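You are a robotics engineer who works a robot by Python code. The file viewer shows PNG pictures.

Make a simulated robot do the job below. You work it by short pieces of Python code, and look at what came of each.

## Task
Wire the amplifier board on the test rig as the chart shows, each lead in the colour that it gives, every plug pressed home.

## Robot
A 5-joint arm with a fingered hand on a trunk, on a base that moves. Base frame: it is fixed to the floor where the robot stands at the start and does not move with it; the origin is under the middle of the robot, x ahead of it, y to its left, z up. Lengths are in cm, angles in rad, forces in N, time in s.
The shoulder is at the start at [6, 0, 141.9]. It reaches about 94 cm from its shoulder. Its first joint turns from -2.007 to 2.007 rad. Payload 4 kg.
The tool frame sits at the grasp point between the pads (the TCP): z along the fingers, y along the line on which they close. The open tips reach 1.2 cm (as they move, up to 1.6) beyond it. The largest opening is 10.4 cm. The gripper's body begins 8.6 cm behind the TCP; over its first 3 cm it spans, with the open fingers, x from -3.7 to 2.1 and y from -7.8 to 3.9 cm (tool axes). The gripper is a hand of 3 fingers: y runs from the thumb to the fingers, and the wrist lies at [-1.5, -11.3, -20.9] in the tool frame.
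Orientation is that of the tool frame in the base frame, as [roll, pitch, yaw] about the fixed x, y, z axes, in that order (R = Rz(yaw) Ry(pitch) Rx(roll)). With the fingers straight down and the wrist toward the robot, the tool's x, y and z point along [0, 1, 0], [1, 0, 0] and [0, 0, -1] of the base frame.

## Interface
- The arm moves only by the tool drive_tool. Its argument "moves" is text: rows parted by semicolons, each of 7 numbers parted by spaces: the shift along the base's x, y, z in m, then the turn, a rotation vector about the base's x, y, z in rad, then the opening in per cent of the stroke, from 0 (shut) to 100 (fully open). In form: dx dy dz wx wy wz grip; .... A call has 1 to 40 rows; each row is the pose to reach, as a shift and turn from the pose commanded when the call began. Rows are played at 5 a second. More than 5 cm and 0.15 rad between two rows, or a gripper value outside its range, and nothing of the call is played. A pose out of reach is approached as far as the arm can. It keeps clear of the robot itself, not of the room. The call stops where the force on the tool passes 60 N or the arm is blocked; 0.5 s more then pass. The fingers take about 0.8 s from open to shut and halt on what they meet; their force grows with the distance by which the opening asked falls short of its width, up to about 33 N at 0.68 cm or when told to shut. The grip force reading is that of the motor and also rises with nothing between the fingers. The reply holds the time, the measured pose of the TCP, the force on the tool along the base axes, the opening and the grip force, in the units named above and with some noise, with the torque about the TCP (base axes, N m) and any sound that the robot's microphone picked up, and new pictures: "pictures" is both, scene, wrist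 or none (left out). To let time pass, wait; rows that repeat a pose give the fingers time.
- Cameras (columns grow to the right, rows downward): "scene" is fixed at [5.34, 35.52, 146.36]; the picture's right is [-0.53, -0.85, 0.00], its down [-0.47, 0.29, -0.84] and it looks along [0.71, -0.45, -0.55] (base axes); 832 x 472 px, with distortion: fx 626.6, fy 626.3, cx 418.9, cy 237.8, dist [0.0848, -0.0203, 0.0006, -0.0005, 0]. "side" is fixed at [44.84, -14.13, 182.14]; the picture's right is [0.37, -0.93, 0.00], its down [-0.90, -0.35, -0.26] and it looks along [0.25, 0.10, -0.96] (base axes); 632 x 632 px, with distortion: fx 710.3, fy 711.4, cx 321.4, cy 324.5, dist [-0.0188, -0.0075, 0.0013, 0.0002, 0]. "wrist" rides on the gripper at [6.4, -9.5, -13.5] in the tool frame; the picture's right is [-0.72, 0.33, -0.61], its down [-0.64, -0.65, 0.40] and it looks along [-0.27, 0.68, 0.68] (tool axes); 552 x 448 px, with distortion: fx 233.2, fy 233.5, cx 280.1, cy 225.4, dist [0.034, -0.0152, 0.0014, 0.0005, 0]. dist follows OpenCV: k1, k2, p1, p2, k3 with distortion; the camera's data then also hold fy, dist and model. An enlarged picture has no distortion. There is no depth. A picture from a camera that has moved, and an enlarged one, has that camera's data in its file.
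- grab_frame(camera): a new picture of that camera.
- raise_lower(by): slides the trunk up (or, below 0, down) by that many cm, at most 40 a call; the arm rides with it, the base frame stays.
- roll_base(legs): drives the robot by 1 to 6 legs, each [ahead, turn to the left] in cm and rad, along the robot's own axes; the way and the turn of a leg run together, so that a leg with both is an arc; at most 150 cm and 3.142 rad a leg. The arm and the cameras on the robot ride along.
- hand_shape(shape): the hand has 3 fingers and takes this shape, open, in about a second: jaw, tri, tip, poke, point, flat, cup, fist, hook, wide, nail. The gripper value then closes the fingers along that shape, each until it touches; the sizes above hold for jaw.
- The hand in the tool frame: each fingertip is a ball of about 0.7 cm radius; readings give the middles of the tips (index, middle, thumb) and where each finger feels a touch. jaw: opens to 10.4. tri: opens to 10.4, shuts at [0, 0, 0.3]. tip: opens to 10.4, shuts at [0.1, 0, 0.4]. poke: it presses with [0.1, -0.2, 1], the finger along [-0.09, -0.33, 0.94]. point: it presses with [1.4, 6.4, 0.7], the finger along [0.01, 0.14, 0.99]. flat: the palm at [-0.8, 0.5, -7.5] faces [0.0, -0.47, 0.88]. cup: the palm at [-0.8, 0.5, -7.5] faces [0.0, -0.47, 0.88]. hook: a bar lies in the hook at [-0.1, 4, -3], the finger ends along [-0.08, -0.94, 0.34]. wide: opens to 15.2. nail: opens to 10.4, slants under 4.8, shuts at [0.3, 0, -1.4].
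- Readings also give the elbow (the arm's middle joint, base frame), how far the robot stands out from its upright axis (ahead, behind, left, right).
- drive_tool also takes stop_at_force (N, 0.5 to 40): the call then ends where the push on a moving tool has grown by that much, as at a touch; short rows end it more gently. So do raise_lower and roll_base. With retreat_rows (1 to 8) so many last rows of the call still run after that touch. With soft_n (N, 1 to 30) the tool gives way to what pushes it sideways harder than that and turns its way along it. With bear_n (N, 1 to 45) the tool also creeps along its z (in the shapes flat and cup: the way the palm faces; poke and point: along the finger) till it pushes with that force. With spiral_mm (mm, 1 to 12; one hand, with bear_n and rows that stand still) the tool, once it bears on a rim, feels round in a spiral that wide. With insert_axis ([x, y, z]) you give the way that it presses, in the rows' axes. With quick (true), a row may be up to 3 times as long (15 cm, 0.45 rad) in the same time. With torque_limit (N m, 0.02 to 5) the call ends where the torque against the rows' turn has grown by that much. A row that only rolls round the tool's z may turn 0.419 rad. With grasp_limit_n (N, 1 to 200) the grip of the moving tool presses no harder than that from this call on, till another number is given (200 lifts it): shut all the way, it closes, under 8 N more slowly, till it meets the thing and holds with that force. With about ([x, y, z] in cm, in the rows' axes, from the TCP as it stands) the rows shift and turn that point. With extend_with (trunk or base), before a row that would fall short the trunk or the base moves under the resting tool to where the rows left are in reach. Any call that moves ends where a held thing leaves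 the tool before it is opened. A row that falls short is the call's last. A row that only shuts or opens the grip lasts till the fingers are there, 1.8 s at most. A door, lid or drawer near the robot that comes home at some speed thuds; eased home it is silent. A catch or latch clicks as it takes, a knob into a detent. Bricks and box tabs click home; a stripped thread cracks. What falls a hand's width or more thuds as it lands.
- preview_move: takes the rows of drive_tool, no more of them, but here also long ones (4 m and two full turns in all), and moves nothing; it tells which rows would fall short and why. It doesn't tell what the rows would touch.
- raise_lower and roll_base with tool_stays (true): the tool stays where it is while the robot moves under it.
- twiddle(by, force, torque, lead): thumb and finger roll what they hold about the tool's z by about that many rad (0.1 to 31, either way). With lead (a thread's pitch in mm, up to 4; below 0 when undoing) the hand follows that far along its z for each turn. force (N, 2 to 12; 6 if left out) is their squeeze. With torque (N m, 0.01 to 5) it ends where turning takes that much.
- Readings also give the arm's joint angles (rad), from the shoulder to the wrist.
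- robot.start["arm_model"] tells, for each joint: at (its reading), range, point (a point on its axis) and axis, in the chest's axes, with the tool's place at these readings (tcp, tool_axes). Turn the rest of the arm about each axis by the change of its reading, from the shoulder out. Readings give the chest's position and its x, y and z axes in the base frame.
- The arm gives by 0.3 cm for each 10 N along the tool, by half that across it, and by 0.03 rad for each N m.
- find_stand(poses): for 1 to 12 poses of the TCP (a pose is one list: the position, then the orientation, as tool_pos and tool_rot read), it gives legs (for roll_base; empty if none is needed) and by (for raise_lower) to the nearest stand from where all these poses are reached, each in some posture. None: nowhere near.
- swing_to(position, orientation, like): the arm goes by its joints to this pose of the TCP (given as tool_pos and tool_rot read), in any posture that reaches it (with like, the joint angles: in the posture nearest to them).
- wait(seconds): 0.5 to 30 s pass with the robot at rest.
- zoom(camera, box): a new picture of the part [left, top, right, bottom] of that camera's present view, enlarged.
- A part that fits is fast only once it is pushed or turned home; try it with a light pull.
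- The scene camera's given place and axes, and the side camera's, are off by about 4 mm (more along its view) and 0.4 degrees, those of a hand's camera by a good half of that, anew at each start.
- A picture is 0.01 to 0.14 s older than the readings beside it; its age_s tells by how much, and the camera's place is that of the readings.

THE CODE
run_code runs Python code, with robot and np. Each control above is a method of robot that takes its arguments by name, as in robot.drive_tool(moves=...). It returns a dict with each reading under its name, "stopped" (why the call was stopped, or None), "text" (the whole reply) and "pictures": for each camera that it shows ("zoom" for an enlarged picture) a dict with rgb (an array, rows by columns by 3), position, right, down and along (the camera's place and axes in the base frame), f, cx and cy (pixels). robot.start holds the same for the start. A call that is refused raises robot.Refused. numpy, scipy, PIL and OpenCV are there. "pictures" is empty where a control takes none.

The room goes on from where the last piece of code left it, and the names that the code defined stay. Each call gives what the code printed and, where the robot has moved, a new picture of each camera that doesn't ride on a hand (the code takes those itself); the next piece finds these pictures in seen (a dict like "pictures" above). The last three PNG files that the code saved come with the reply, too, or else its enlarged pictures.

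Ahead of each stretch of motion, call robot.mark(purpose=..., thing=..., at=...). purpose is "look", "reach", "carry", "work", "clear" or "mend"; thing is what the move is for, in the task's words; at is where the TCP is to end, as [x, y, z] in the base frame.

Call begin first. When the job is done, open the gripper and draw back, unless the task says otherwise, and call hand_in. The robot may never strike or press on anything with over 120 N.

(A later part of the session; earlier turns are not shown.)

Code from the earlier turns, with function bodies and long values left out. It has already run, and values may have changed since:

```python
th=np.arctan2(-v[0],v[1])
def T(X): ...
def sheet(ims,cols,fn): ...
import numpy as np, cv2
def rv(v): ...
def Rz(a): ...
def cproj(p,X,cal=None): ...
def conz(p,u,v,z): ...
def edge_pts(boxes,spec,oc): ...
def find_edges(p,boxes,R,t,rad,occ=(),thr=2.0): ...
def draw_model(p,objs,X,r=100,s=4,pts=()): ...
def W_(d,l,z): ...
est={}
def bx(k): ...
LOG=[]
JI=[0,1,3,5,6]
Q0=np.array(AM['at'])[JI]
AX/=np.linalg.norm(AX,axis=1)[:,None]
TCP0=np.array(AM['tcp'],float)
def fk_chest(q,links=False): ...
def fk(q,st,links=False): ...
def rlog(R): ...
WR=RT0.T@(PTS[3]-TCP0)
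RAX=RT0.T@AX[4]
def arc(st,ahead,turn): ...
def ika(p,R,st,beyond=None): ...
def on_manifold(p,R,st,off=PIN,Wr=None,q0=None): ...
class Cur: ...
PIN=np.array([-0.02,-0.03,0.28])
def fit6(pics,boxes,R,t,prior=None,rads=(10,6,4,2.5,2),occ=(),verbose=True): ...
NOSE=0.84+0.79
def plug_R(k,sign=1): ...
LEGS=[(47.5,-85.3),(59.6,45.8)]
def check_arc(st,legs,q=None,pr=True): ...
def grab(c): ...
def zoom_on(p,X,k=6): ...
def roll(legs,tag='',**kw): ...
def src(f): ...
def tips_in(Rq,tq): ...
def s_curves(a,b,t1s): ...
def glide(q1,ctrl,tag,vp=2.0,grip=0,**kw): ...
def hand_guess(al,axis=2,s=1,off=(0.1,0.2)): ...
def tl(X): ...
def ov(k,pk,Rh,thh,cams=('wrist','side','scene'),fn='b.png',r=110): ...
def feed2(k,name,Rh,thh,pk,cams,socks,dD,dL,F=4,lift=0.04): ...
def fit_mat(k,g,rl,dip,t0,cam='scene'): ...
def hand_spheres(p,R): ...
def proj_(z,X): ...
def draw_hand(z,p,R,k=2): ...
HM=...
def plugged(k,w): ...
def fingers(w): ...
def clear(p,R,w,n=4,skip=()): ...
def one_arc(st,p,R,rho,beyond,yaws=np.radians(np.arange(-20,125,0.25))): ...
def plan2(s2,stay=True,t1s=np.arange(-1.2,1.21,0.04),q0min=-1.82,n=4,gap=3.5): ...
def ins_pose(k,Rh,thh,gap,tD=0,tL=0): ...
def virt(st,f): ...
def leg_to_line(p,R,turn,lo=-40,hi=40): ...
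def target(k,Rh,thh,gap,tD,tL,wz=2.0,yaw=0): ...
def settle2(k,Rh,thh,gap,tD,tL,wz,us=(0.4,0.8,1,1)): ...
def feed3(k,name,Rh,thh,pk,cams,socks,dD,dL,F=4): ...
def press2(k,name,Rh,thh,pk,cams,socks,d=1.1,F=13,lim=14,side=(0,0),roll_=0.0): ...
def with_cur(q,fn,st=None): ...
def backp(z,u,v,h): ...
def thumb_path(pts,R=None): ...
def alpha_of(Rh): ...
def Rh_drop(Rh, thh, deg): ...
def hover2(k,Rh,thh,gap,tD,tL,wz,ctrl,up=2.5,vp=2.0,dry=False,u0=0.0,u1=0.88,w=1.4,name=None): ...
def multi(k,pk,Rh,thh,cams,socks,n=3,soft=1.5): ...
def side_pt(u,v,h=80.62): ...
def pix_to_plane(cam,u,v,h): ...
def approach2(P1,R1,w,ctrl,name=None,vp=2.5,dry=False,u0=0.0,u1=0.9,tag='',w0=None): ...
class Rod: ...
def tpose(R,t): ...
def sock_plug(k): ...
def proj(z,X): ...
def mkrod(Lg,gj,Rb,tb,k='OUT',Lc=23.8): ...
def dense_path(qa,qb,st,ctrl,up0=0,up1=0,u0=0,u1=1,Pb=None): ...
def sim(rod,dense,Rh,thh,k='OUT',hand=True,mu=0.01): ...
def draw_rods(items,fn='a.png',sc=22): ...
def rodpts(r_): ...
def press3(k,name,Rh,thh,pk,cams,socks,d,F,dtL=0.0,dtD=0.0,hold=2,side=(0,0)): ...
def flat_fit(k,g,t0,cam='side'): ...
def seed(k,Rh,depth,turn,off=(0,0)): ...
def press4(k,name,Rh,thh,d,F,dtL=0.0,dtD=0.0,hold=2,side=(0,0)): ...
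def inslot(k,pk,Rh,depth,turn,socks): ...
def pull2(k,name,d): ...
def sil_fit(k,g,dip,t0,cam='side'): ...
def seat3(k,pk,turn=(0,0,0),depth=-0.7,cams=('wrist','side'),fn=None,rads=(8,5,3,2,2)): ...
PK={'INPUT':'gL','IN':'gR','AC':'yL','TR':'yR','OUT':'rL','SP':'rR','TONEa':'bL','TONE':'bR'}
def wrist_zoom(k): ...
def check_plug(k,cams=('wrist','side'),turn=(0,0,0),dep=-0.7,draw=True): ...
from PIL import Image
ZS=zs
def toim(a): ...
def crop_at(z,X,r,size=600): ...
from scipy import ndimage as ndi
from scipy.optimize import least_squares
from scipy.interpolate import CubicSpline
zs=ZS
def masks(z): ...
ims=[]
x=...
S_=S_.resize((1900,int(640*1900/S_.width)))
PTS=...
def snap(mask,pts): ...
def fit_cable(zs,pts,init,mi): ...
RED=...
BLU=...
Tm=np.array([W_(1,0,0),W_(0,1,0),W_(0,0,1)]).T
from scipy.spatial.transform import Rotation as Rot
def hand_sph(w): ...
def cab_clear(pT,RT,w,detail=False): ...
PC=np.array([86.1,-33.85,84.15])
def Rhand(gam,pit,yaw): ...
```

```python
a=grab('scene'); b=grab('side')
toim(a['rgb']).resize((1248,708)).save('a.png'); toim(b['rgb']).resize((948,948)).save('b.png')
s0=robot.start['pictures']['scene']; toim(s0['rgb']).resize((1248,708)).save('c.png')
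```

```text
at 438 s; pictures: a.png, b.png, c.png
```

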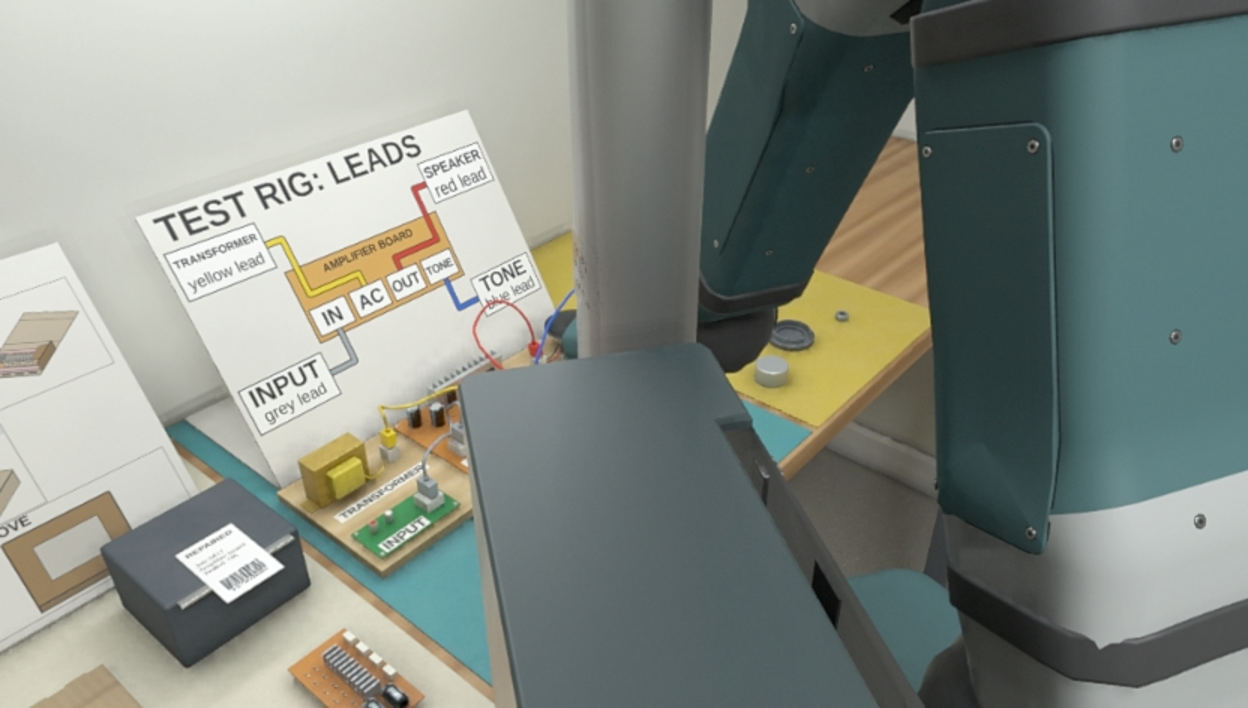

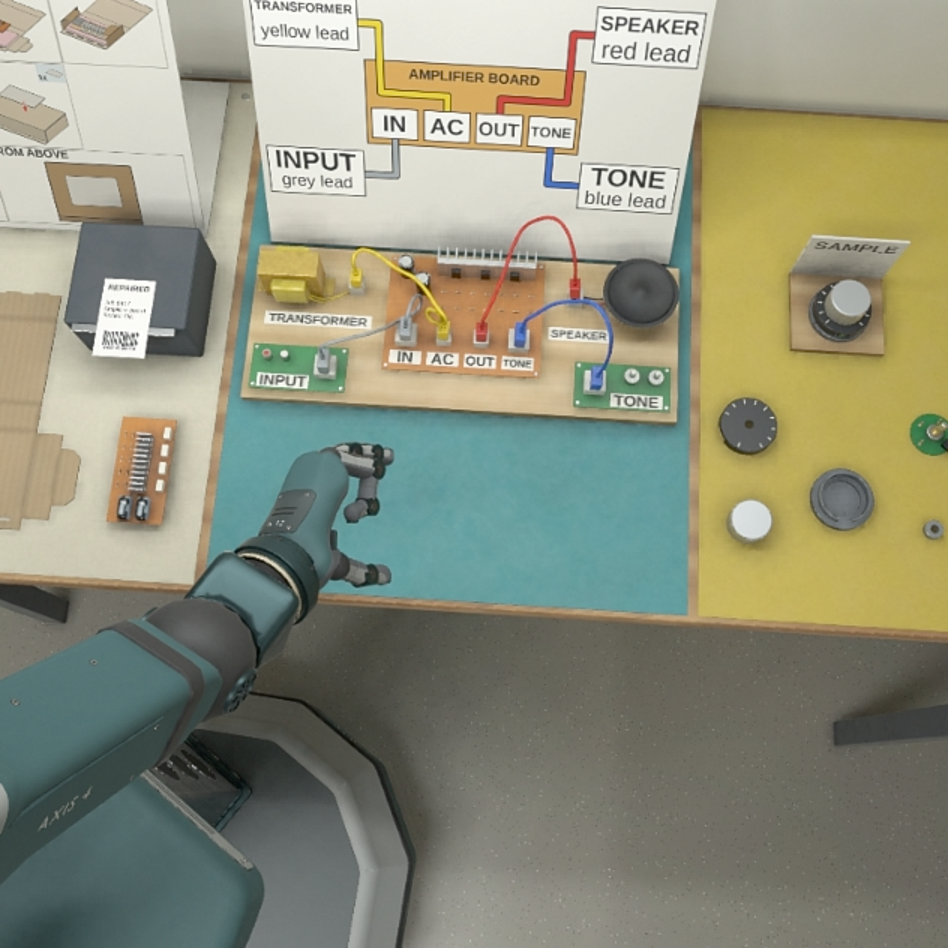

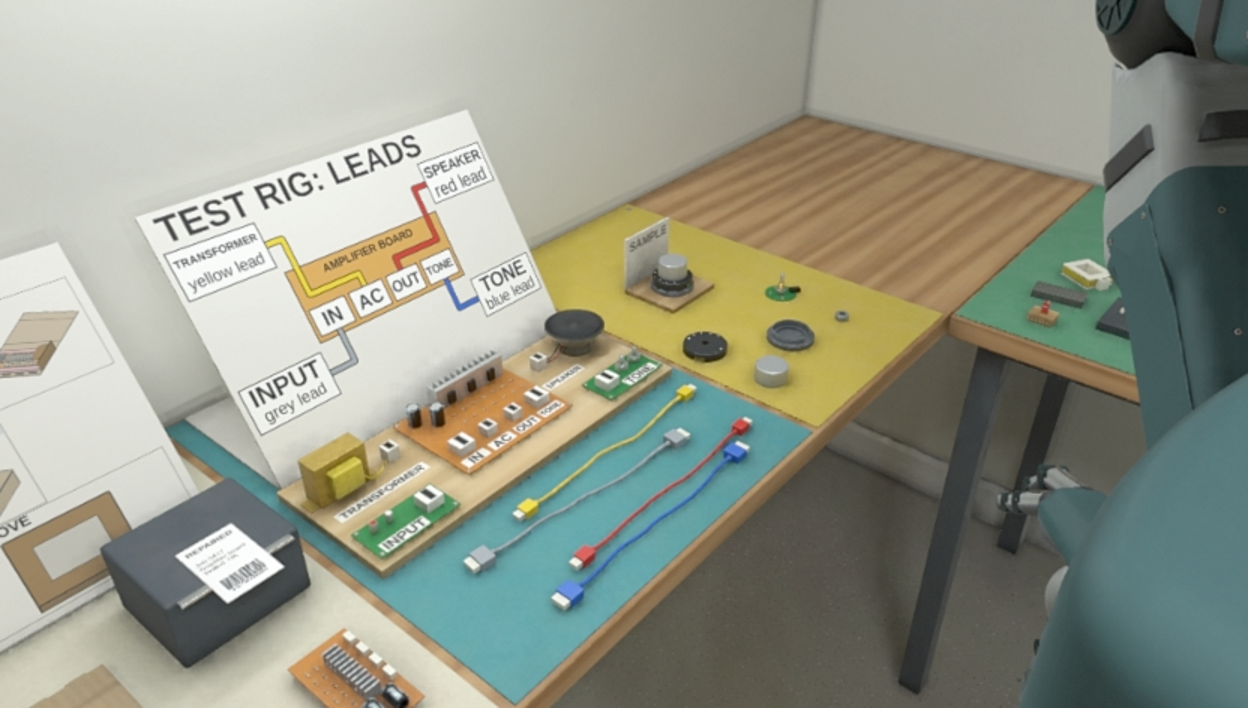

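```python
s0=dict(s0); s0.setdefault('cam','scene')
for uv,z in (((950,320),80),((1130,372),80),((910,690),0),((1005,550),0),((540,700),80)):
    try: print(uv,z,T(conz(s0,uv[0]/1.5,uv[1]/1.5,z)).round(1))
    except Exception as e: print(e)
for uv,z in (((836,735),0),((66,610),0)):
    print(uv,T(conz(b,uv[0]/1.5,uv[1]/1.5,z)).round(1))
print(src(check_arc)); print(src(one_arc))
res=[]
for gam in range(-20,6,2):
    for pit in (0,3,6):
        for yaw in (-9,-6,-3,0,3):
            RT=Rhand(gam,pit,yaw); pT=PC-RT@PIN; ax=RT@RAX; wr=pT+RT@WR; h=ax[:2]/np.linalg.norm(ax[:2]); sh=wr[:2]-h*(wr[0]-24)/h[0]
            if -56<sh[1]<-25: res.append((gam,pit,yaw,sh[1].round(0),np.round(cab_clear(pT,RT,2.0),1)[:3].tolist()))
for r in sorted(res,key=lambda r:-(min(r[4][0],0.8)+0.5*r[4][1]-0.02*(r[1]+abs(r[2]))))[:14]: print(r)
```

```text
(950, 320) 80 [ -49.9  -17.6 -112.7]
(1130, 372) 80 [-61.4 -27.9 -97.3]
(910, 690) 0 [-56.1  47.6 -65.9]
(1005, 550) 0 [-96.8  60.1 -82.1]
(540, 700) 80 [ 20.4 -38.6 -85.6]
(836, 735) [-56.3  47.6 -66. ]
(66, 610) [ 67.7  18.5 -29.8]
check_arc 
 MAKE_CELL13 MAKE_CELL14 BLIST0 (99, 99, 99) LIST_EXTEND1 =>worst BLIST0 =>tc legs GET_ITER EXTENDED_ARG1 FOR_ITER271 UNPACK_SEQUENCE2 =>a, t np linspace + NULL|self 0 1 21 call3 1 None BINARY_SLICE GET_ITER FOR_ITER223 =>u arc + NULL st, a u * t, u * call3 =>s T + NULL s None 3 BINARY_SLICE call1 None 2 BINARY_SLICE =>c s 3 [] th - =>h min + NULL worst 0 [] min + NULL c h BTUPLE2 <code object <genexpr> a MAKE_FUNCTION SET_FUNCTION_ATTRIBUTE8 LEGS GET_ITER call0 call1 call2 worst 0 => ((-3, 14.7), (-3, -14.7) GET_ITER FOR_ITER80 UNPACK_SEQUENCE2 =>mx, my c Rz + NULL h call1 None 2 BSLICE2 None 2 BSLICE2 BTUPLE2 [] mx, my BLIST2 @ + =>m min + NULL worst 1 [] 54.5 m 0 [] - call2 worst 1 => min + NULL worst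 2 [] m 1 [] 80.6 + call2 worst 2 => JUMP_BACKWARD82 END_FOR POP_TOP q POP_JUMP_IF_NOT_NONE2 JUMP_BACKWARD182 tc append + NULL|self T + NULL fk + NULL q, s call2 0 [] call1 None 2 BINARY_SLICE call1 POP_TOP JUMP_BACKWARD225 END_FOR POP_TOP arc + NULL st, a t call3 =>st EXTENDED_ARG1 JUMP_BACKWARD274 END_FOR POP_TOP pr TO_BOOL POP_JUMP_IF_FALSE89 print + NULL '   end' pT + NULL st call1 'clearance leg, mast-tab np round + NULL|self worst 1 call2 q POP_JUMP_IF_NOT_NONE2 '' JUMP_FORWARD41 np round + NULL|self tc 3 None 4 BSLICE3 [] 0 call2 tolist + NULL|self call0 call5 POP_TOP st, worst BTUPLE2 RETURN_VALUE
None
one_arc 
 None =>best yaws GET_ITER FOR_ITER136 =>y stand_for + NULL p, R rho, y st 2 [] beyond call6 =>s wrap + NULL s 3 [] st 3 [] - call1 =>t arc + NULL st 1.0 t call3 None 2 BINARY_SLICE st None 2 BINARY_SLICE - =>d, s None 2 BINARY_SLICE st None 2 BINARY_SLICE - =>v v, d @ d, d @ / =>l np linalg norm + NULL|self v, l d * - call1 =>e best POP_JUMP_IF_NONE10 e, best 0 [] bool(<) POP_JUMP_IF_TRUE2 JUMP_BACKWARD130 e, s y, l t BTUPLE2 BTUPLE4 =>best JUMP_BACKWARD138 END_FOR POP_TOP best RETURN_VALUE
None
(-18, 0, -6, np.float64(-55.0), [0.9, 0.1, 1.7])
(-20, 0, -9, np.float64(-54.0), [0.9, 0.1, 1.5])
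(-14, 0, -3, np.float64(-53.0), [0.8, -0.2, 2.0])
(-14, 3, -3, np.float64(-55.0), [0.9, -0.1, 2.0])
(-12, 6, -3, np.float64(-53.0), [0.9, -0.0, 2.1])
(-12, 3, 0, np.float64(-55.0), [0.7, -0.1, 2.2])
(-16, 0, -6, np.float64(-52.0), [0.9, -0.2, 1.8])
(-16, 3, -6, np.float64(-54.0), [0.9, -0.1, 1.8])
(-18, 6, -9, np.float64(-56.0), [0.9, 0.1, 1.5])
(-12, 3, -3, np.float64(-52.0), [0.9, -0.3, 2.1])
(-18, 0, -9, np.float64(-52.0), [0.9, -0.2, 1.6])
(-10, 6, -3, np.float64(-50.0), [0.8, -0.2, 2.2])
(-18, 3, -9, np.float64(-53.0), [0.9, -0.1, 1.5])
(-14, 6, -6, np.float64(-53.0), [0.9, -0.1, 1.8])
at 438 s; pictures: none, as the robot has not moved
```

```python
print(src(T)); print(src(W_)); print(src(conz))
import types
used={}
def names(code):
    s=set(code.co_names)
    for c in code.co_consts:
        if isinstance(c,types.CodeType): s|=names(c)
    return s
import dis
def gl(code):
    s={i.argval for i in dis.get_instructions(code) if i.opname=='LOAD_GLOBAL'}
    for c in code.co_consts:
        if isinstance(c,types.CodeType): s|=gl(c)
    return s
mine={'Tm','PC','RED','BLU','PTS','Rot','masks','snap','sR','ps','zs','ZS','X','ims','rows','x','e','t','i','a','b','r','h','ax','sh','wr','s','c','res','s0','RT','pT','R0_','best','gam','pit','yaw','uv','z','im','u','d','S_','j','k','n','f','keys','tag','snd','toim','crop_at','Rhand','hand_sph','cab_clear','fit_cable','names','gl','used','time','re'}
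for nm,fn in list(globals().items()):
    if isinstance(fn,types.FunctionType) and fn.__globals__ is globals() and nm not in mine:
        o=gl(fn.__code__)&mine
        if o: print(nm,o)
```

```text
T np array + NULL|self X call1 RT T @ RETURN_VALUE
None
W_ np array + NULL|self d, l z BLIST3 call1 RT @ RETURN_VALUE
None
conz 
 cray + NULL p, u v call3 UNPACK_SEQUENCE2 =>o, d o, d z, o 2 [] - * d 2 [] / + RETURN_VALUE
None
T {'RT'}
rv {'Rot'}
W_ {'RT'}
unpack {'keys'}
fk_chest {'PTS'}
rpy {'Rot'}
rlog {'Rot'}
ika {'PTS', 'Rot'}
bundle {'keys'}
check_arc {'pT'}
roll {'pT'}
_fuse0 {'Rot'}
tpose {'RT'}
sock_plug {'RT'}
at 438 s; pictures: none, as the robot has not moved
```

```python
CABPTS=PTS
RT=Tm.T.copy()
print(src(fk_chest)); print(src(ika)); print(src(roll))
am=robot.start['arm_model']; print(am)
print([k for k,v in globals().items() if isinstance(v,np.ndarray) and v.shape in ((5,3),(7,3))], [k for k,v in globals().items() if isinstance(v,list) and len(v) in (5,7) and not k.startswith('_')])
```

```text
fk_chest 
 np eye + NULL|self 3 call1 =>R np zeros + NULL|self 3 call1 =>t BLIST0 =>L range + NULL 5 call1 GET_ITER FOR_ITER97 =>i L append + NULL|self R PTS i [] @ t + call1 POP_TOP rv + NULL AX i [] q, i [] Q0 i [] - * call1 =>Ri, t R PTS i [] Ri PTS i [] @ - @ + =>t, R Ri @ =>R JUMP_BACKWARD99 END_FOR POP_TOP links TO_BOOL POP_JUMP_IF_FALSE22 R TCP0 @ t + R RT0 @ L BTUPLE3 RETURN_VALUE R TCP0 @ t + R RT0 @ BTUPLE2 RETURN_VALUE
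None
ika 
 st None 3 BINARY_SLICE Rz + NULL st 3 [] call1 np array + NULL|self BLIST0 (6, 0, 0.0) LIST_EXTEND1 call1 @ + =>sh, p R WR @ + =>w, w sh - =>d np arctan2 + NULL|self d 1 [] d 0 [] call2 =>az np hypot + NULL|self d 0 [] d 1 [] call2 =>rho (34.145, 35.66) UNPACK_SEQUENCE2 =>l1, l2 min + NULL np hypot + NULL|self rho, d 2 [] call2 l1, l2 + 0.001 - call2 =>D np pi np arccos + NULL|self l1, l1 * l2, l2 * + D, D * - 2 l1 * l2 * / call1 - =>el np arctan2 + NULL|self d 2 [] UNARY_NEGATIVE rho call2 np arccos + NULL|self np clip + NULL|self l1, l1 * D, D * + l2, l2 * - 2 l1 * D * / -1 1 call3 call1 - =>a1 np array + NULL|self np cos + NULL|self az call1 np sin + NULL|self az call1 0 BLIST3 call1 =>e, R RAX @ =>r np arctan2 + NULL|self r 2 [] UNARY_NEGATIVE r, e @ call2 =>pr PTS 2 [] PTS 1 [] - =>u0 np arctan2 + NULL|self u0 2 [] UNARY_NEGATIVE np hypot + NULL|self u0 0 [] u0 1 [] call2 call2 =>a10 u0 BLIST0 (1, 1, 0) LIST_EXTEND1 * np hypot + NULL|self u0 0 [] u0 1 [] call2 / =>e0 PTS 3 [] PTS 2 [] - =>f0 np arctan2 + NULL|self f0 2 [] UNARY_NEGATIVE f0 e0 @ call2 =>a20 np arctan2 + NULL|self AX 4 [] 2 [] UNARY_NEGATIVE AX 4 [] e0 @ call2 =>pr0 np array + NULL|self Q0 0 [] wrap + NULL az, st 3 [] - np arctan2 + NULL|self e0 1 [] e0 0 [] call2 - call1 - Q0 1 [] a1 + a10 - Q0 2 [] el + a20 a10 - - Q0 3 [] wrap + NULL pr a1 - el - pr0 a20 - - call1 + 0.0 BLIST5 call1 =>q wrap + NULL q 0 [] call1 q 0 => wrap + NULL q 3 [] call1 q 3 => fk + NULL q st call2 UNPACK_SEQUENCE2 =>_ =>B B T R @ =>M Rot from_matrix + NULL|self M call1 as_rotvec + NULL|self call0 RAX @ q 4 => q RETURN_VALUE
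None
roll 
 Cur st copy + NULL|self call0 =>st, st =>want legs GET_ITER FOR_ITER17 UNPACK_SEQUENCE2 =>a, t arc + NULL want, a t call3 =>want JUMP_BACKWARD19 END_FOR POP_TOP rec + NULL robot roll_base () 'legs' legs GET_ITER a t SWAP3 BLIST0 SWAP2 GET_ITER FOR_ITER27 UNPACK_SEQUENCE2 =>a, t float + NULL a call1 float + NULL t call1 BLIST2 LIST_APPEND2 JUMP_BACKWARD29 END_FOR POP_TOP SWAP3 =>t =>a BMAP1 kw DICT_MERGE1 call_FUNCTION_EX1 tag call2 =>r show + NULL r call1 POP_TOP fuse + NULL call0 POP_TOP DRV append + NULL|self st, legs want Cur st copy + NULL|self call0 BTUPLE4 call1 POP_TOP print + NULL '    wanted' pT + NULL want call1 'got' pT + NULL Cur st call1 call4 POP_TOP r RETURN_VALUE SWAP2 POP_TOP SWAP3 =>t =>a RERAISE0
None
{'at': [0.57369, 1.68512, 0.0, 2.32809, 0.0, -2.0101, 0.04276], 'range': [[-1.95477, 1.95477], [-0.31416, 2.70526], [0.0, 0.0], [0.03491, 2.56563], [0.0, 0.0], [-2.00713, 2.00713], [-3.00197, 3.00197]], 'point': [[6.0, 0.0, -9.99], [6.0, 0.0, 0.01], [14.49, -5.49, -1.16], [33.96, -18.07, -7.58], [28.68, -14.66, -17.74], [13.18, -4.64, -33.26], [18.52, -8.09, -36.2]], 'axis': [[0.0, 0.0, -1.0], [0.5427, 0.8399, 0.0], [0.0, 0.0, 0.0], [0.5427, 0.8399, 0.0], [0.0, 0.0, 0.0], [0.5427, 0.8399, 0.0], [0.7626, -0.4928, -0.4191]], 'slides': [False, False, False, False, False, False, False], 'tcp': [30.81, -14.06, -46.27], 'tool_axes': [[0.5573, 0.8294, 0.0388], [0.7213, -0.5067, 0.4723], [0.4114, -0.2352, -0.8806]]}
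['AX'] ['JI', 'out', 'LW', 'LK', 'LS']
at 438 s; pictures: none, as the robot has not moved
```

```python
print(JI,AX,Q0,TCP0)
PTS=np.array(am['point'])[JI].astype(float)
def pT(st): return np.r_[T(st[:3]),np.degrees(st[3]-th)].round(1)
print(th, pT(Cur.st))
errs=[]
for tag,r_ in LOG:
    q_=np.array(r_['joint angles'])[JI]; ch=r_['chest position']; ca=np.array(r_['chest axes'])
    st_=np.r_[ch,np.arctan2(ca[0][1],ca[0][0])]
    p_,R_=fk(q_,st_); errs.append(p_-np.array(r_['tool_pos']))
errs=np.array(errs); print(errs.mean(0).round(2),errs.std(0).round(2))
print(fk(Cur.q,Cur.st)[0],Cur.p, ika(Cur.p,Cur.R,Cur.st), Cur.q)
print(T(est['SP'][:3]),T(Cur.p), LEGS)
for uv,z in (((950,320),80),((1130,372),80),((910,690),0),((1005,550),0),((540,700),80)):
    print(uv,z,T(conz(s0,uv[0]/1.5,uv[1]/1.5,z)).round(1))
```

```text
[0, 1, 3, 5, 6] [[ 0.     0.    -1.   ]
 [ 0.543  0.84   0.   ]
 [ 0.543  0.84   0.   ]
 [ 0.543  0.84   0.   ]
 [ 0.763 -0.493 -0.419]] [ 0.574  1.685  2.328 -2.01   0.043] [ 30.81 -14.06 -46.27]
0.30959948650621893 [  20.7   10.4  113.9 -125.2]
[-0.    0.03  0.03] [0.1  0.08 0.09]
[60.65   0.644 99.244] [60.65   0.644 99.244] [-1.689  0.214  2.449 -0.438 -0.695] [-1.689  0.215  2.45  -0.442 -0.696]
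[ 85.958 -34.004  82.927] [ 57.963 -17.865  99.244] [(47.5, -85.3), (59.6, 45.8)]
(950, 320) 80 [ 53.1 -79.2  80. ]
(1130, 372) 80 [ 31.3 -81.5  80. ]
(910, 690) 0 [ 48.3 -86.1   0. ]
(1005, 550) 0 [  48.8 -131.7    0. ]
(540, 700) 80 [53.3 -1.  80. ]
at 438 s; pictures: none, as the robot has not moved
```

```python
from PIL import ImageDraw
def floor_ov(p_,sc=1.5):
    im_=toim(p_['rgb']).resize((int(p_['rgb'].shape[1]*sc),int(p_['rgb'].shape[0]*sc))); dr_=ImageDraw.Draw(im_)
    for cD,cL,col in ((24,-44,'red'),(18,-20,'orange')):
        an=np.linspace(0,2*np.pi,90); Q_=np.array([W_(cD+30*np.cos(a_),cL+30*np.sin(a_),0) for a_ in an])
        fr=(Q_-np.array(p_['position']))@np.array(p_['along'])
        uv_=cproj(p_,Q_)*sc
        for (u_,v_),f_ in zip(uv_,fr):
            if f_>30: dr_.ellipse((u_-2,v_-2,u_+2,v_+2),fill=col)
    return im_
w0=dict(robot.start['pictures']['wrist']) if 'wrist' in robot.start['pictures'] else None
print(robot.start['pictures'].keys())
if w0 is not None:
    print(T(w0['position']),T(w0['along'])); floor_ov(w0).save('a.png')
floor_ov(grab('side')).save('b.png'); floor_ov(grab('wrist')).save('c.png')
```

```text
dict_keys(['scene', 'wrist', 'side'])
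[ 20.673  -7.516 103.22 ] [ 0.371 -0.883 -0.286]
at 438 s; pictures: a.png, b.png, c.png
```

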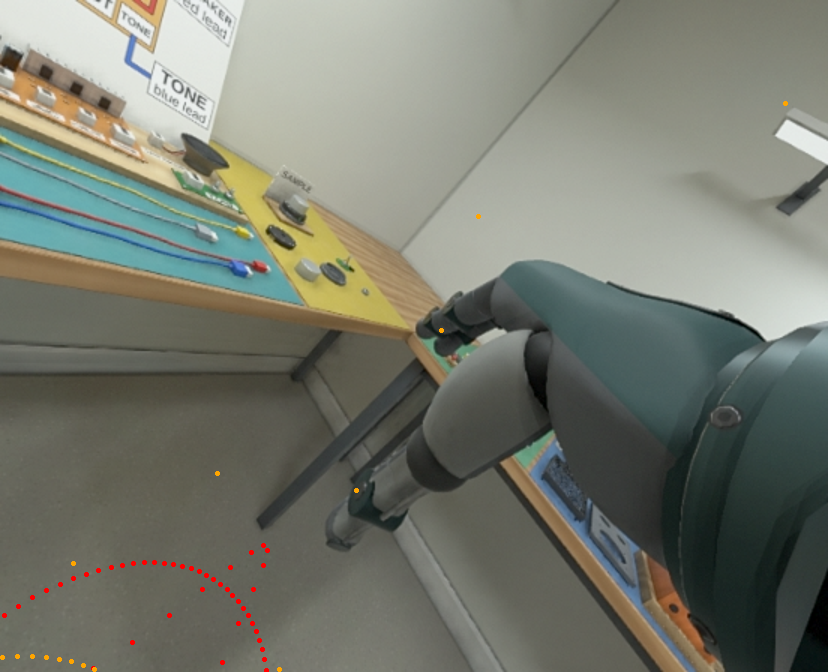

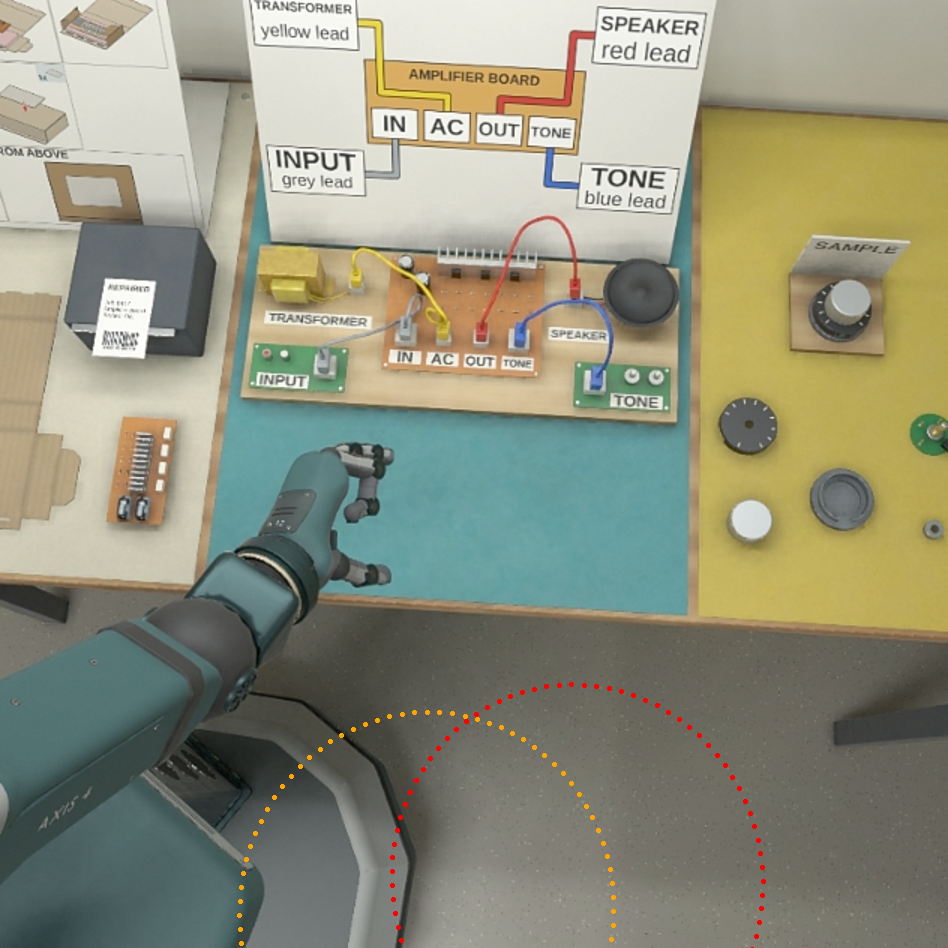

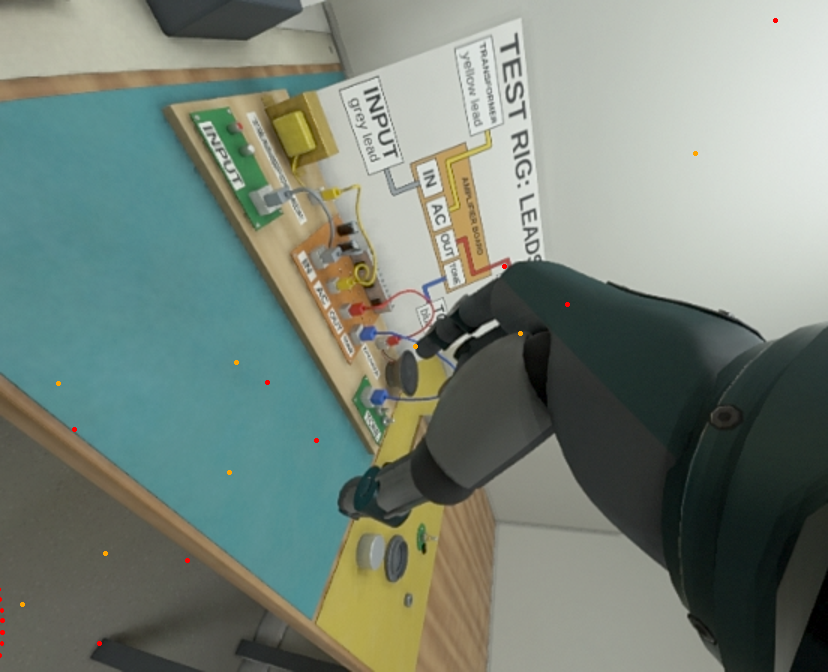

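```python
def toB(R_): return RT.T@R_
def toT(R_): return RT@R_
PCb=W_(*PC)
Rdes=toB(Rhand(-15,2,-3))
cand=[]
for a_ in np.arange(46,62,2.0):
    for t_ in np.radians(np.arange(60,96,3)):
        s_=arc(Cur.st,a_,t_)
        (p_,R_),q_,e_,er_=on_manifold(PCb,Rdes,s_,PIN)
        Rt_=toT(R_); y_=Rt_[:,1]
        gam_=np.degrees(np.arctan2(-Rt_[1,2],-Rt_[2,2])); pit_=np.degrees(-np.arcsin(y_[2])); yaw_=np.degrees(np.arctan2(y_[1],y_[0]))
        _,worst=check_arc(Cur.st,[(a_,t_)],pr=False)
        wr_=p_+R_@WR; sh_=s_[:3]+Rz(s_[3])@np.array([6,0,0]); rho_=np.linalg.norm((wr_-sh_)[:2])
        c_=cab_clear(T(p_),Rt_,2.0)
        if rho_<62 and worst[1]>8 and worst[0]>42 and worst[2]>14:
            cand.append((round(c_[0],1),round(c_[1],1),a_,round(np.degrees(t_)),pT(s_).tolist(),np.round([gam_,pit_,yaw_],1).tolist(),round(rho_),np.round(worst).tolist(),q_.round(2).tolist()))
for c_ in sorted(cand,key=lambda c:-(min(c[0],0.8)+0.5*c[1]-0.03*abs(c[5][2])))[:12]: print(c_)
```

```text
at 438 s; pictures: none, as the robot has not moved
```

```python
def evalarc(a_,t_,Rdes=Rdes,pr=True):
    s_=arc(Cur.st,a_,t_)
    (p_,R_),q_,e_,er_=on_manifold(PCb,Rdes,s_,PIN)
    Rt_=toT(R_); y_=Rt_[:,1]
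    gam_=np.degrees(np.arctan2(-Rt_[1,2],-Rt_[2,2])); pit_=np.degrees(-np.arcsin(y_[2])); yaw_=np.degrees(np.arctan2(y_[1],y_[0]))
    _,worst=check_arc(Cur.st,[(a_,t_)],pr=False)
    wr_=p_+R_@WR; sh_=s_[:3]+Rz(s_[3])@np.array([6,0,0]); rho_=np.linalg.norm((wr_-sh_)[:2])
    c_=cab_clear(T(p_),Rt_,2.0)
    if pr: print(a_,round(np.degrees(t_)),pT(s_).tolist(),'gam,pit,yaw',np.round([gam_,pit_,yaw_],1).tolist(),'rho',round(rho_),np.round(worst).tolist(),q_.round(2).tolist(),np.round(c_[:3],1).tolist())
    return s_,(p_,R_),q_
for a_ in (50,56,60):
    for t_ in (60,70,80): evalarc(a_,np.radians(t_))
```

```text
50 60 [16.3, -37.2, 113.9, -65.2] gam,pit,yaw [-9.5, 1.0, -7.2] rho 56 [25.0, 14.0, 40.0] [-1.23, 0.98, 1.46, 0.05, 0.28] [0.7, -1.0, 2.1]
50 70 [20.5, -36.6, 113.9, -55.2] gam,pit,yaw [-9.2, 1.0, -7.4] rho 51 [25.0, 14.0, 38.0] [-1.05, 0.88, 1.69, -0.07, 0.27] [0.7, -1.1, 2.1]
50 80 [24.5, -35.5, 113.9, -45.2] gam,pit,yaw [-8.5, 1.0, -7.8] rho 46 [25.0, 14.0, 37.0] [-0.85, 0.79, 1.89, -0.18, 0.25] [0.7, -1.2, 2.2]
56 60 [15.8, -42.9, 113.9, -65.2] gam,pit,yaw [-11.8, 1.2, -5.6] rho 57 [23.0, 14.0, 34.0] [-1.31, 1.01, 1.4, 0.08, 0.34] [0.8, -0.7, 2.1]
56 70 [20.5, -42.2, 113.9, -55.2] gam,pit,yaw [-11.7, 1.2, -5.6] rho 52 [21.0, 14.0, 32.0] [-1.13, 0.89, 1.66, -0.07, 0.34] [0.8, -0.7, 2.1]
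56 80 [25.0, -41.0, 113.9, -45.2] gam,pit,yaw [-11.2, 1.1, -5.9] rho 46 [20.0, 15.0, 31.0] [-0.94, 0.8, 1.88, -0.19, 0.32] [0.8, -0.8, 2.1]
60 60 [15.5, -46.7, 113.9, -65.2] gam,pit,yaw [-13.2, 1.4, -4.5] rho 58 [20.0, 15.0, 30.0] [-1.36, 1.04, 1.34, 0.1, 0.38] [0.9, -0.4, 2.0]
60 70 [20.5, -46.0, 113.9, -55.2] gam,pit,yaw [-13.2, 1.4, -4.5] rho 52 [18.0, 15.0, 29.0] [-1.19, 0.91, 1.63, -0.05, 0.38] [0.9, -0.4, 2.0]
60 80 [25.3, -44.7, 113.9, -45.2] gam,pit,yaw [-12.9, 1.4, -4.7] rho 46 [16.0, 15.0, 28.0] [-1.0, 0.8, 1.87, -0.19, 0.37] [0.9, -0.4, 2.0]
at 438 s; pictures: none, as the robot has not moved
```

```python
legs_=[(60.0,np.radians(68))]
check_arc(Cur.st,legs_,Cur.q)
s_=arc(Cur.st,*legs_[0])
robot.mark(purpose='mend',thing='red lead plug at SPEAKER',at=fk(Cur.q,s_)[0].round(1).tolist())
r=roll(legs_,'to SP again')
print(T(Cur.p).round(1),Cur.q)
```

```text
end [ 19.5 -46.2 113.9 -57.2] clearance leg, mast-table, mast-table2 [18.4 14.6 29. ] [[58.0, -19.0], [58.0, -20.0], [58.0, -21.0], [59.0, -22.0], [60.0, -22.0]]
t 441.4 stopped None TCP(D,L,z) [ 59.65 -21.48  99.31] F [-0.5  0.9 -0.5] tq [0.0, -0.02, 0.0] w 7.94 gf 0.2 q [-1.689  0.215  2.45  -0.438 -0.695] stand [ 20.21 -46.5  114.02] -55.68
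    fingertips: [[0.01, 4.68, 0.39], [-0.85, -0.34, -4.74], [0.04, -4.87, 0.31]]
    cut short: leg 1
    wanted [ 19.5 -46.2 113.9 -57.2] got [ 20.2 -46.5 114.  -55.8]
[ 59.7 -21.5  99.3] [-1.689  0.215  2.45  -0.438 -0.695]
at 441 s; pictures: scene, side
```

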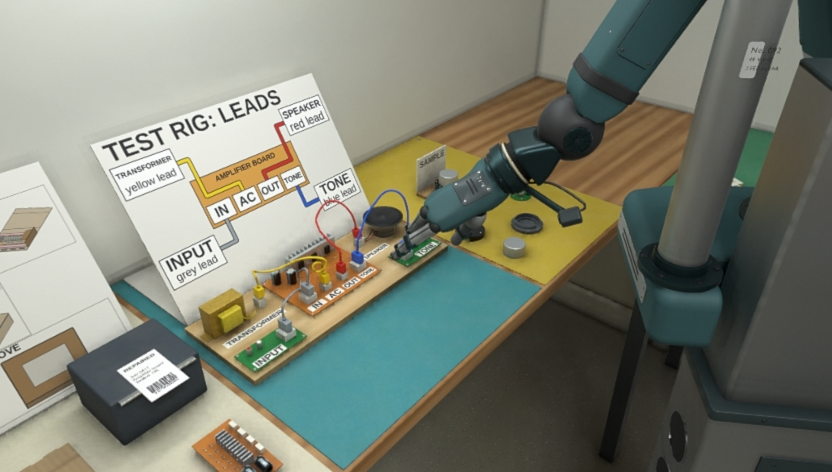

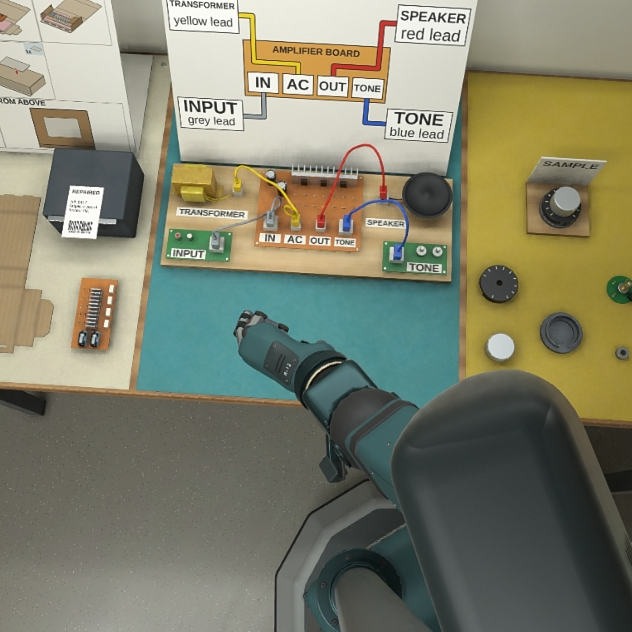

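```python
def chk(k,turn=(0,0,0),dep=-0.7,cams=('side','scene'),n=2,pr=True,occ=None):
    pk=PK[k]; R0_=plug_R(k); out=[]
    for it in range(n):
        R_=rv(W_(*np.radians(turn)))@R0_; t_=est[k][:3]+np.array([0,0,dep])-R_[:,0]*NOSE
        ps_=[zoom_on(grab(c),est[k][:3]+np.array([0,0,0.6]),6) for c in cams]
        R2,t2=fit6(ps_,bx(pk)[:1],R_,t_,None,(6,4,3,2,2),occ or [],False)
        tip=t2+R2[:,0]*NOSE
        out.append(np.r_[T(tip-est[k][:3]),np.degrees(T(rlog(R2@R0_.T)))])
    if pr: print(k,'tip',np.mean(out,0)[:3].round(2),'turn',np.mean(out,0)[3:].round(1),'spread',np.ptp(out,axis=0)[2].round(2))
    return ps_,R2,t2
tiles=[]; FITS={}
for k in PK:
    ps_,R2,t2=chk(k,*(((-5.8,6.2,0.7),-0.54) if k=='SP' else ()))
    FITS[k]=(R2,t2)
    X=est[k][:3]+np.array([0,0,0.5]); z=ps_[1]; tiles.append(crop_at(z,X,2.2/np.linalg.norm(X-np.array(z['position']))*z['f'],450))
S_=Image.new('RGB',(1800,900))
for i,t_ in enumerate(tiles): S_.paste(t_,(450*(i%4),450*(i//4)))
S_.save('a.png')
```

```text
INPUT tip [ 0.04 -0.02 -0.68] turn [ 0.3 -0.2  1.3] spread 0.0
IN tip [ 0.02  0.05 -0.77] turn [ 3.2 -2.2 -0. ] spread 0.0
AC tip [ 0.02 -0.01 -0.71] turn [ 0.2  0.7 -2. ] spread 0.0
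TR tip [ 0.05  0.01 -0.65] turn [ 3.7 -1.9 -1.1] spread 0.0
OUT tip [-0.02 -0.02 -0.73] turn [0.3 3.3 0.9] spread 0.0
SP tip [-0.04  0.01 -0.54] turn [-5.7  6.3  0.8] spread 0.0
TONEa tip [-0.    0.03 -0.7 ] turn [ 3.8  2.  -0.4] spread 0.0
TONE tip [ 0.    0.03 -0.67] turn [ 2.3 -3.4 -1. ] spread 0.0
at 441 s; pictures: a.png
```

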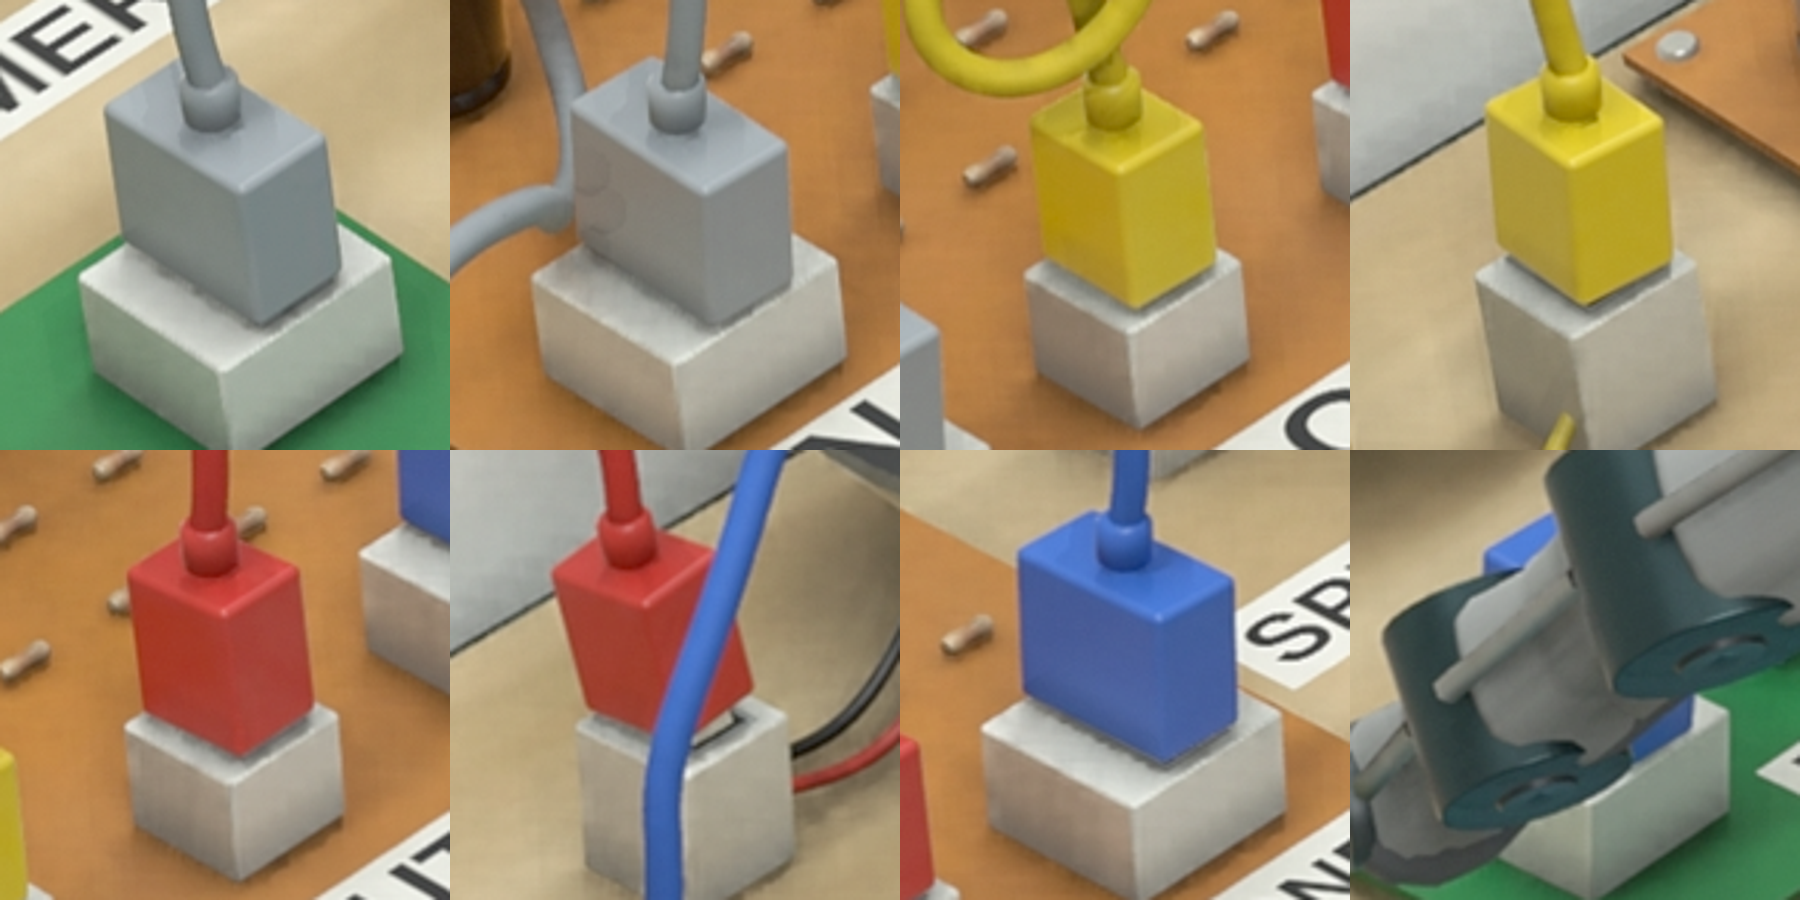

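```python
def relchk(k,turn=(0,0,0),dep=-0.7,cams=('side','scene'),pr=True,extra=()):
    pk=PK[k]; R0_=plug_R(k)
    R_=rv(W_(*np.radians(turn)))@R0_; t_=est[k][:3]+np.array([0,0,dep])-R_[:,0]*NOSE
    ps_=[zoom_on(grab(c),est[k][:3]+np.array([0,0,0.3]),6) for c in cams]
    R2,t2=fit6(ps_,bx(pk)[:1],R_,t_,None,(6,4,3,2,2),list(extra),False)
    Rs=Rz(est[k][3]); ts=est[k][:3].copy()
    occ=[(t2+R2[:,0]*s_,0.85) for s_ in (-0.5,0,0.45)]+list(extra)
    for rad in (5,3,2,2):
        ms=[find_edges(z,bx(k)[:1],Rs,ts,rad,occ) for z in ps_]
        def f_(x):
            out=[]
            for z,m in zip(ps_,ms):
                if len(m['spec'])<4: continue
                Pw=edge_pts(bx(k)[:1],m['spec'],m['oc'])@Rs.T+ts+x
                out.append(((cproj(z,Pw)-m['uv'])*m['nr']).sum(1))
            return np.concatenate(out)
        ts=ts+least_squares(f_,np.zeros(3),loss='cauchy',f_scale=1.0).x
    tip=t2+R2[:,0]*NOSE
    if pr: print(k,'socket off',T(ts-est[k][:3]).round(2),'tip rel',T(tip-ts).round(2),'turn',np.degrees(T(rlog(R2@R0_.T))).round(1))
    return ps_,R2,t2,ts
m_=find_edges(zoom_on(grab('scene'),est['TR'][:3],6),bx('TR')[:1],Rz(est['TR'][3]),est['TR'][:3],4,[]); print(m_.keys())
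```

```text
dict_keys(['spec', 'uv', 'nr', 'wt', 'oc', 'p'])
at 441 s; pictures: 2106_zoom.png
```

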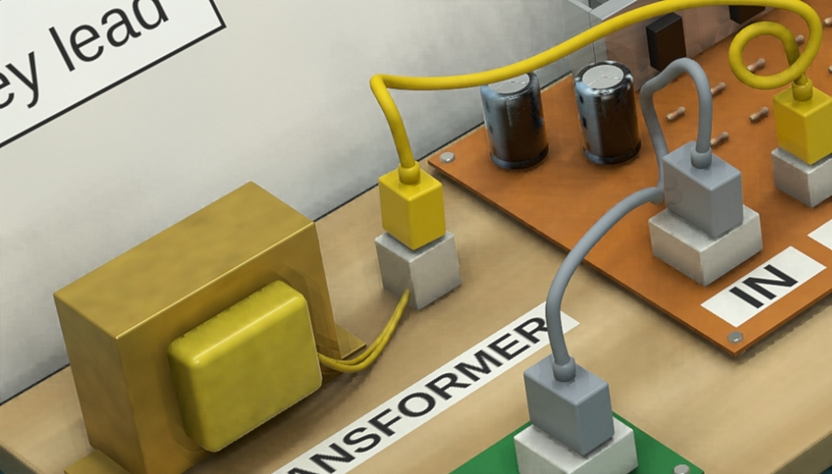

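```python
tiles=[]
for k in PK:
    if k=='TONE': continue
    ps_,R2,t2,ts=relchk(k,*(((-5.8,6.2,0.7),-0.54) if k=='SP' else ()))
    if k in ('TR','AC','SP'):
        for z in ps_: tiles.append(draw_model(z,[(bx(PK[k])[:1],R2,t2),(bx(k)[:1],Rz(est[k][3]),ts)],est[k][:3]+np.array([0,0,0.4]),75,4))
sheet([tiles[i] for i in (0,2,4,1,3,5)],3,'a.png')
```

```text
INPUT socket off [ 0.01 -0.   -0.02] tip rel [ 0.01 -0.02 -0.67] turn [0.4 0.2 1.2]
IN socket off [ 0.01  0.   -0.01] tip rel [ 0.    0.05 -0.78] turn [ 3.1 -1.8 -0.1]
AC socket off [0.02 0.   0.  ] tip rel [-0.   -0.01 -0.72] turn [ 0.3  0.8 -2. ]
TR socket off [ 0.01 -0.    0.01] tip rel [ 0.03  0.01 -0.65] turn [ 3.6 -1.9 -1.1]
OUT socket off [ 0.02 -0.01 -0.  ] tip rel [-0.04 -0.01 -0.72] turn [0.3 3.3 0.9]
SP socket off [-0.01  0.01 -0.02] tip rel [-0.01 -0.   -0.52] turn [-5.7  6.2  0.8]
TONEa socket off [ 0. -0.  0.] tip rel [-0.02  0.03 -0.69] turn [ 3.8  2.1 -0.3]
at 441 s; pictures: a.png
```

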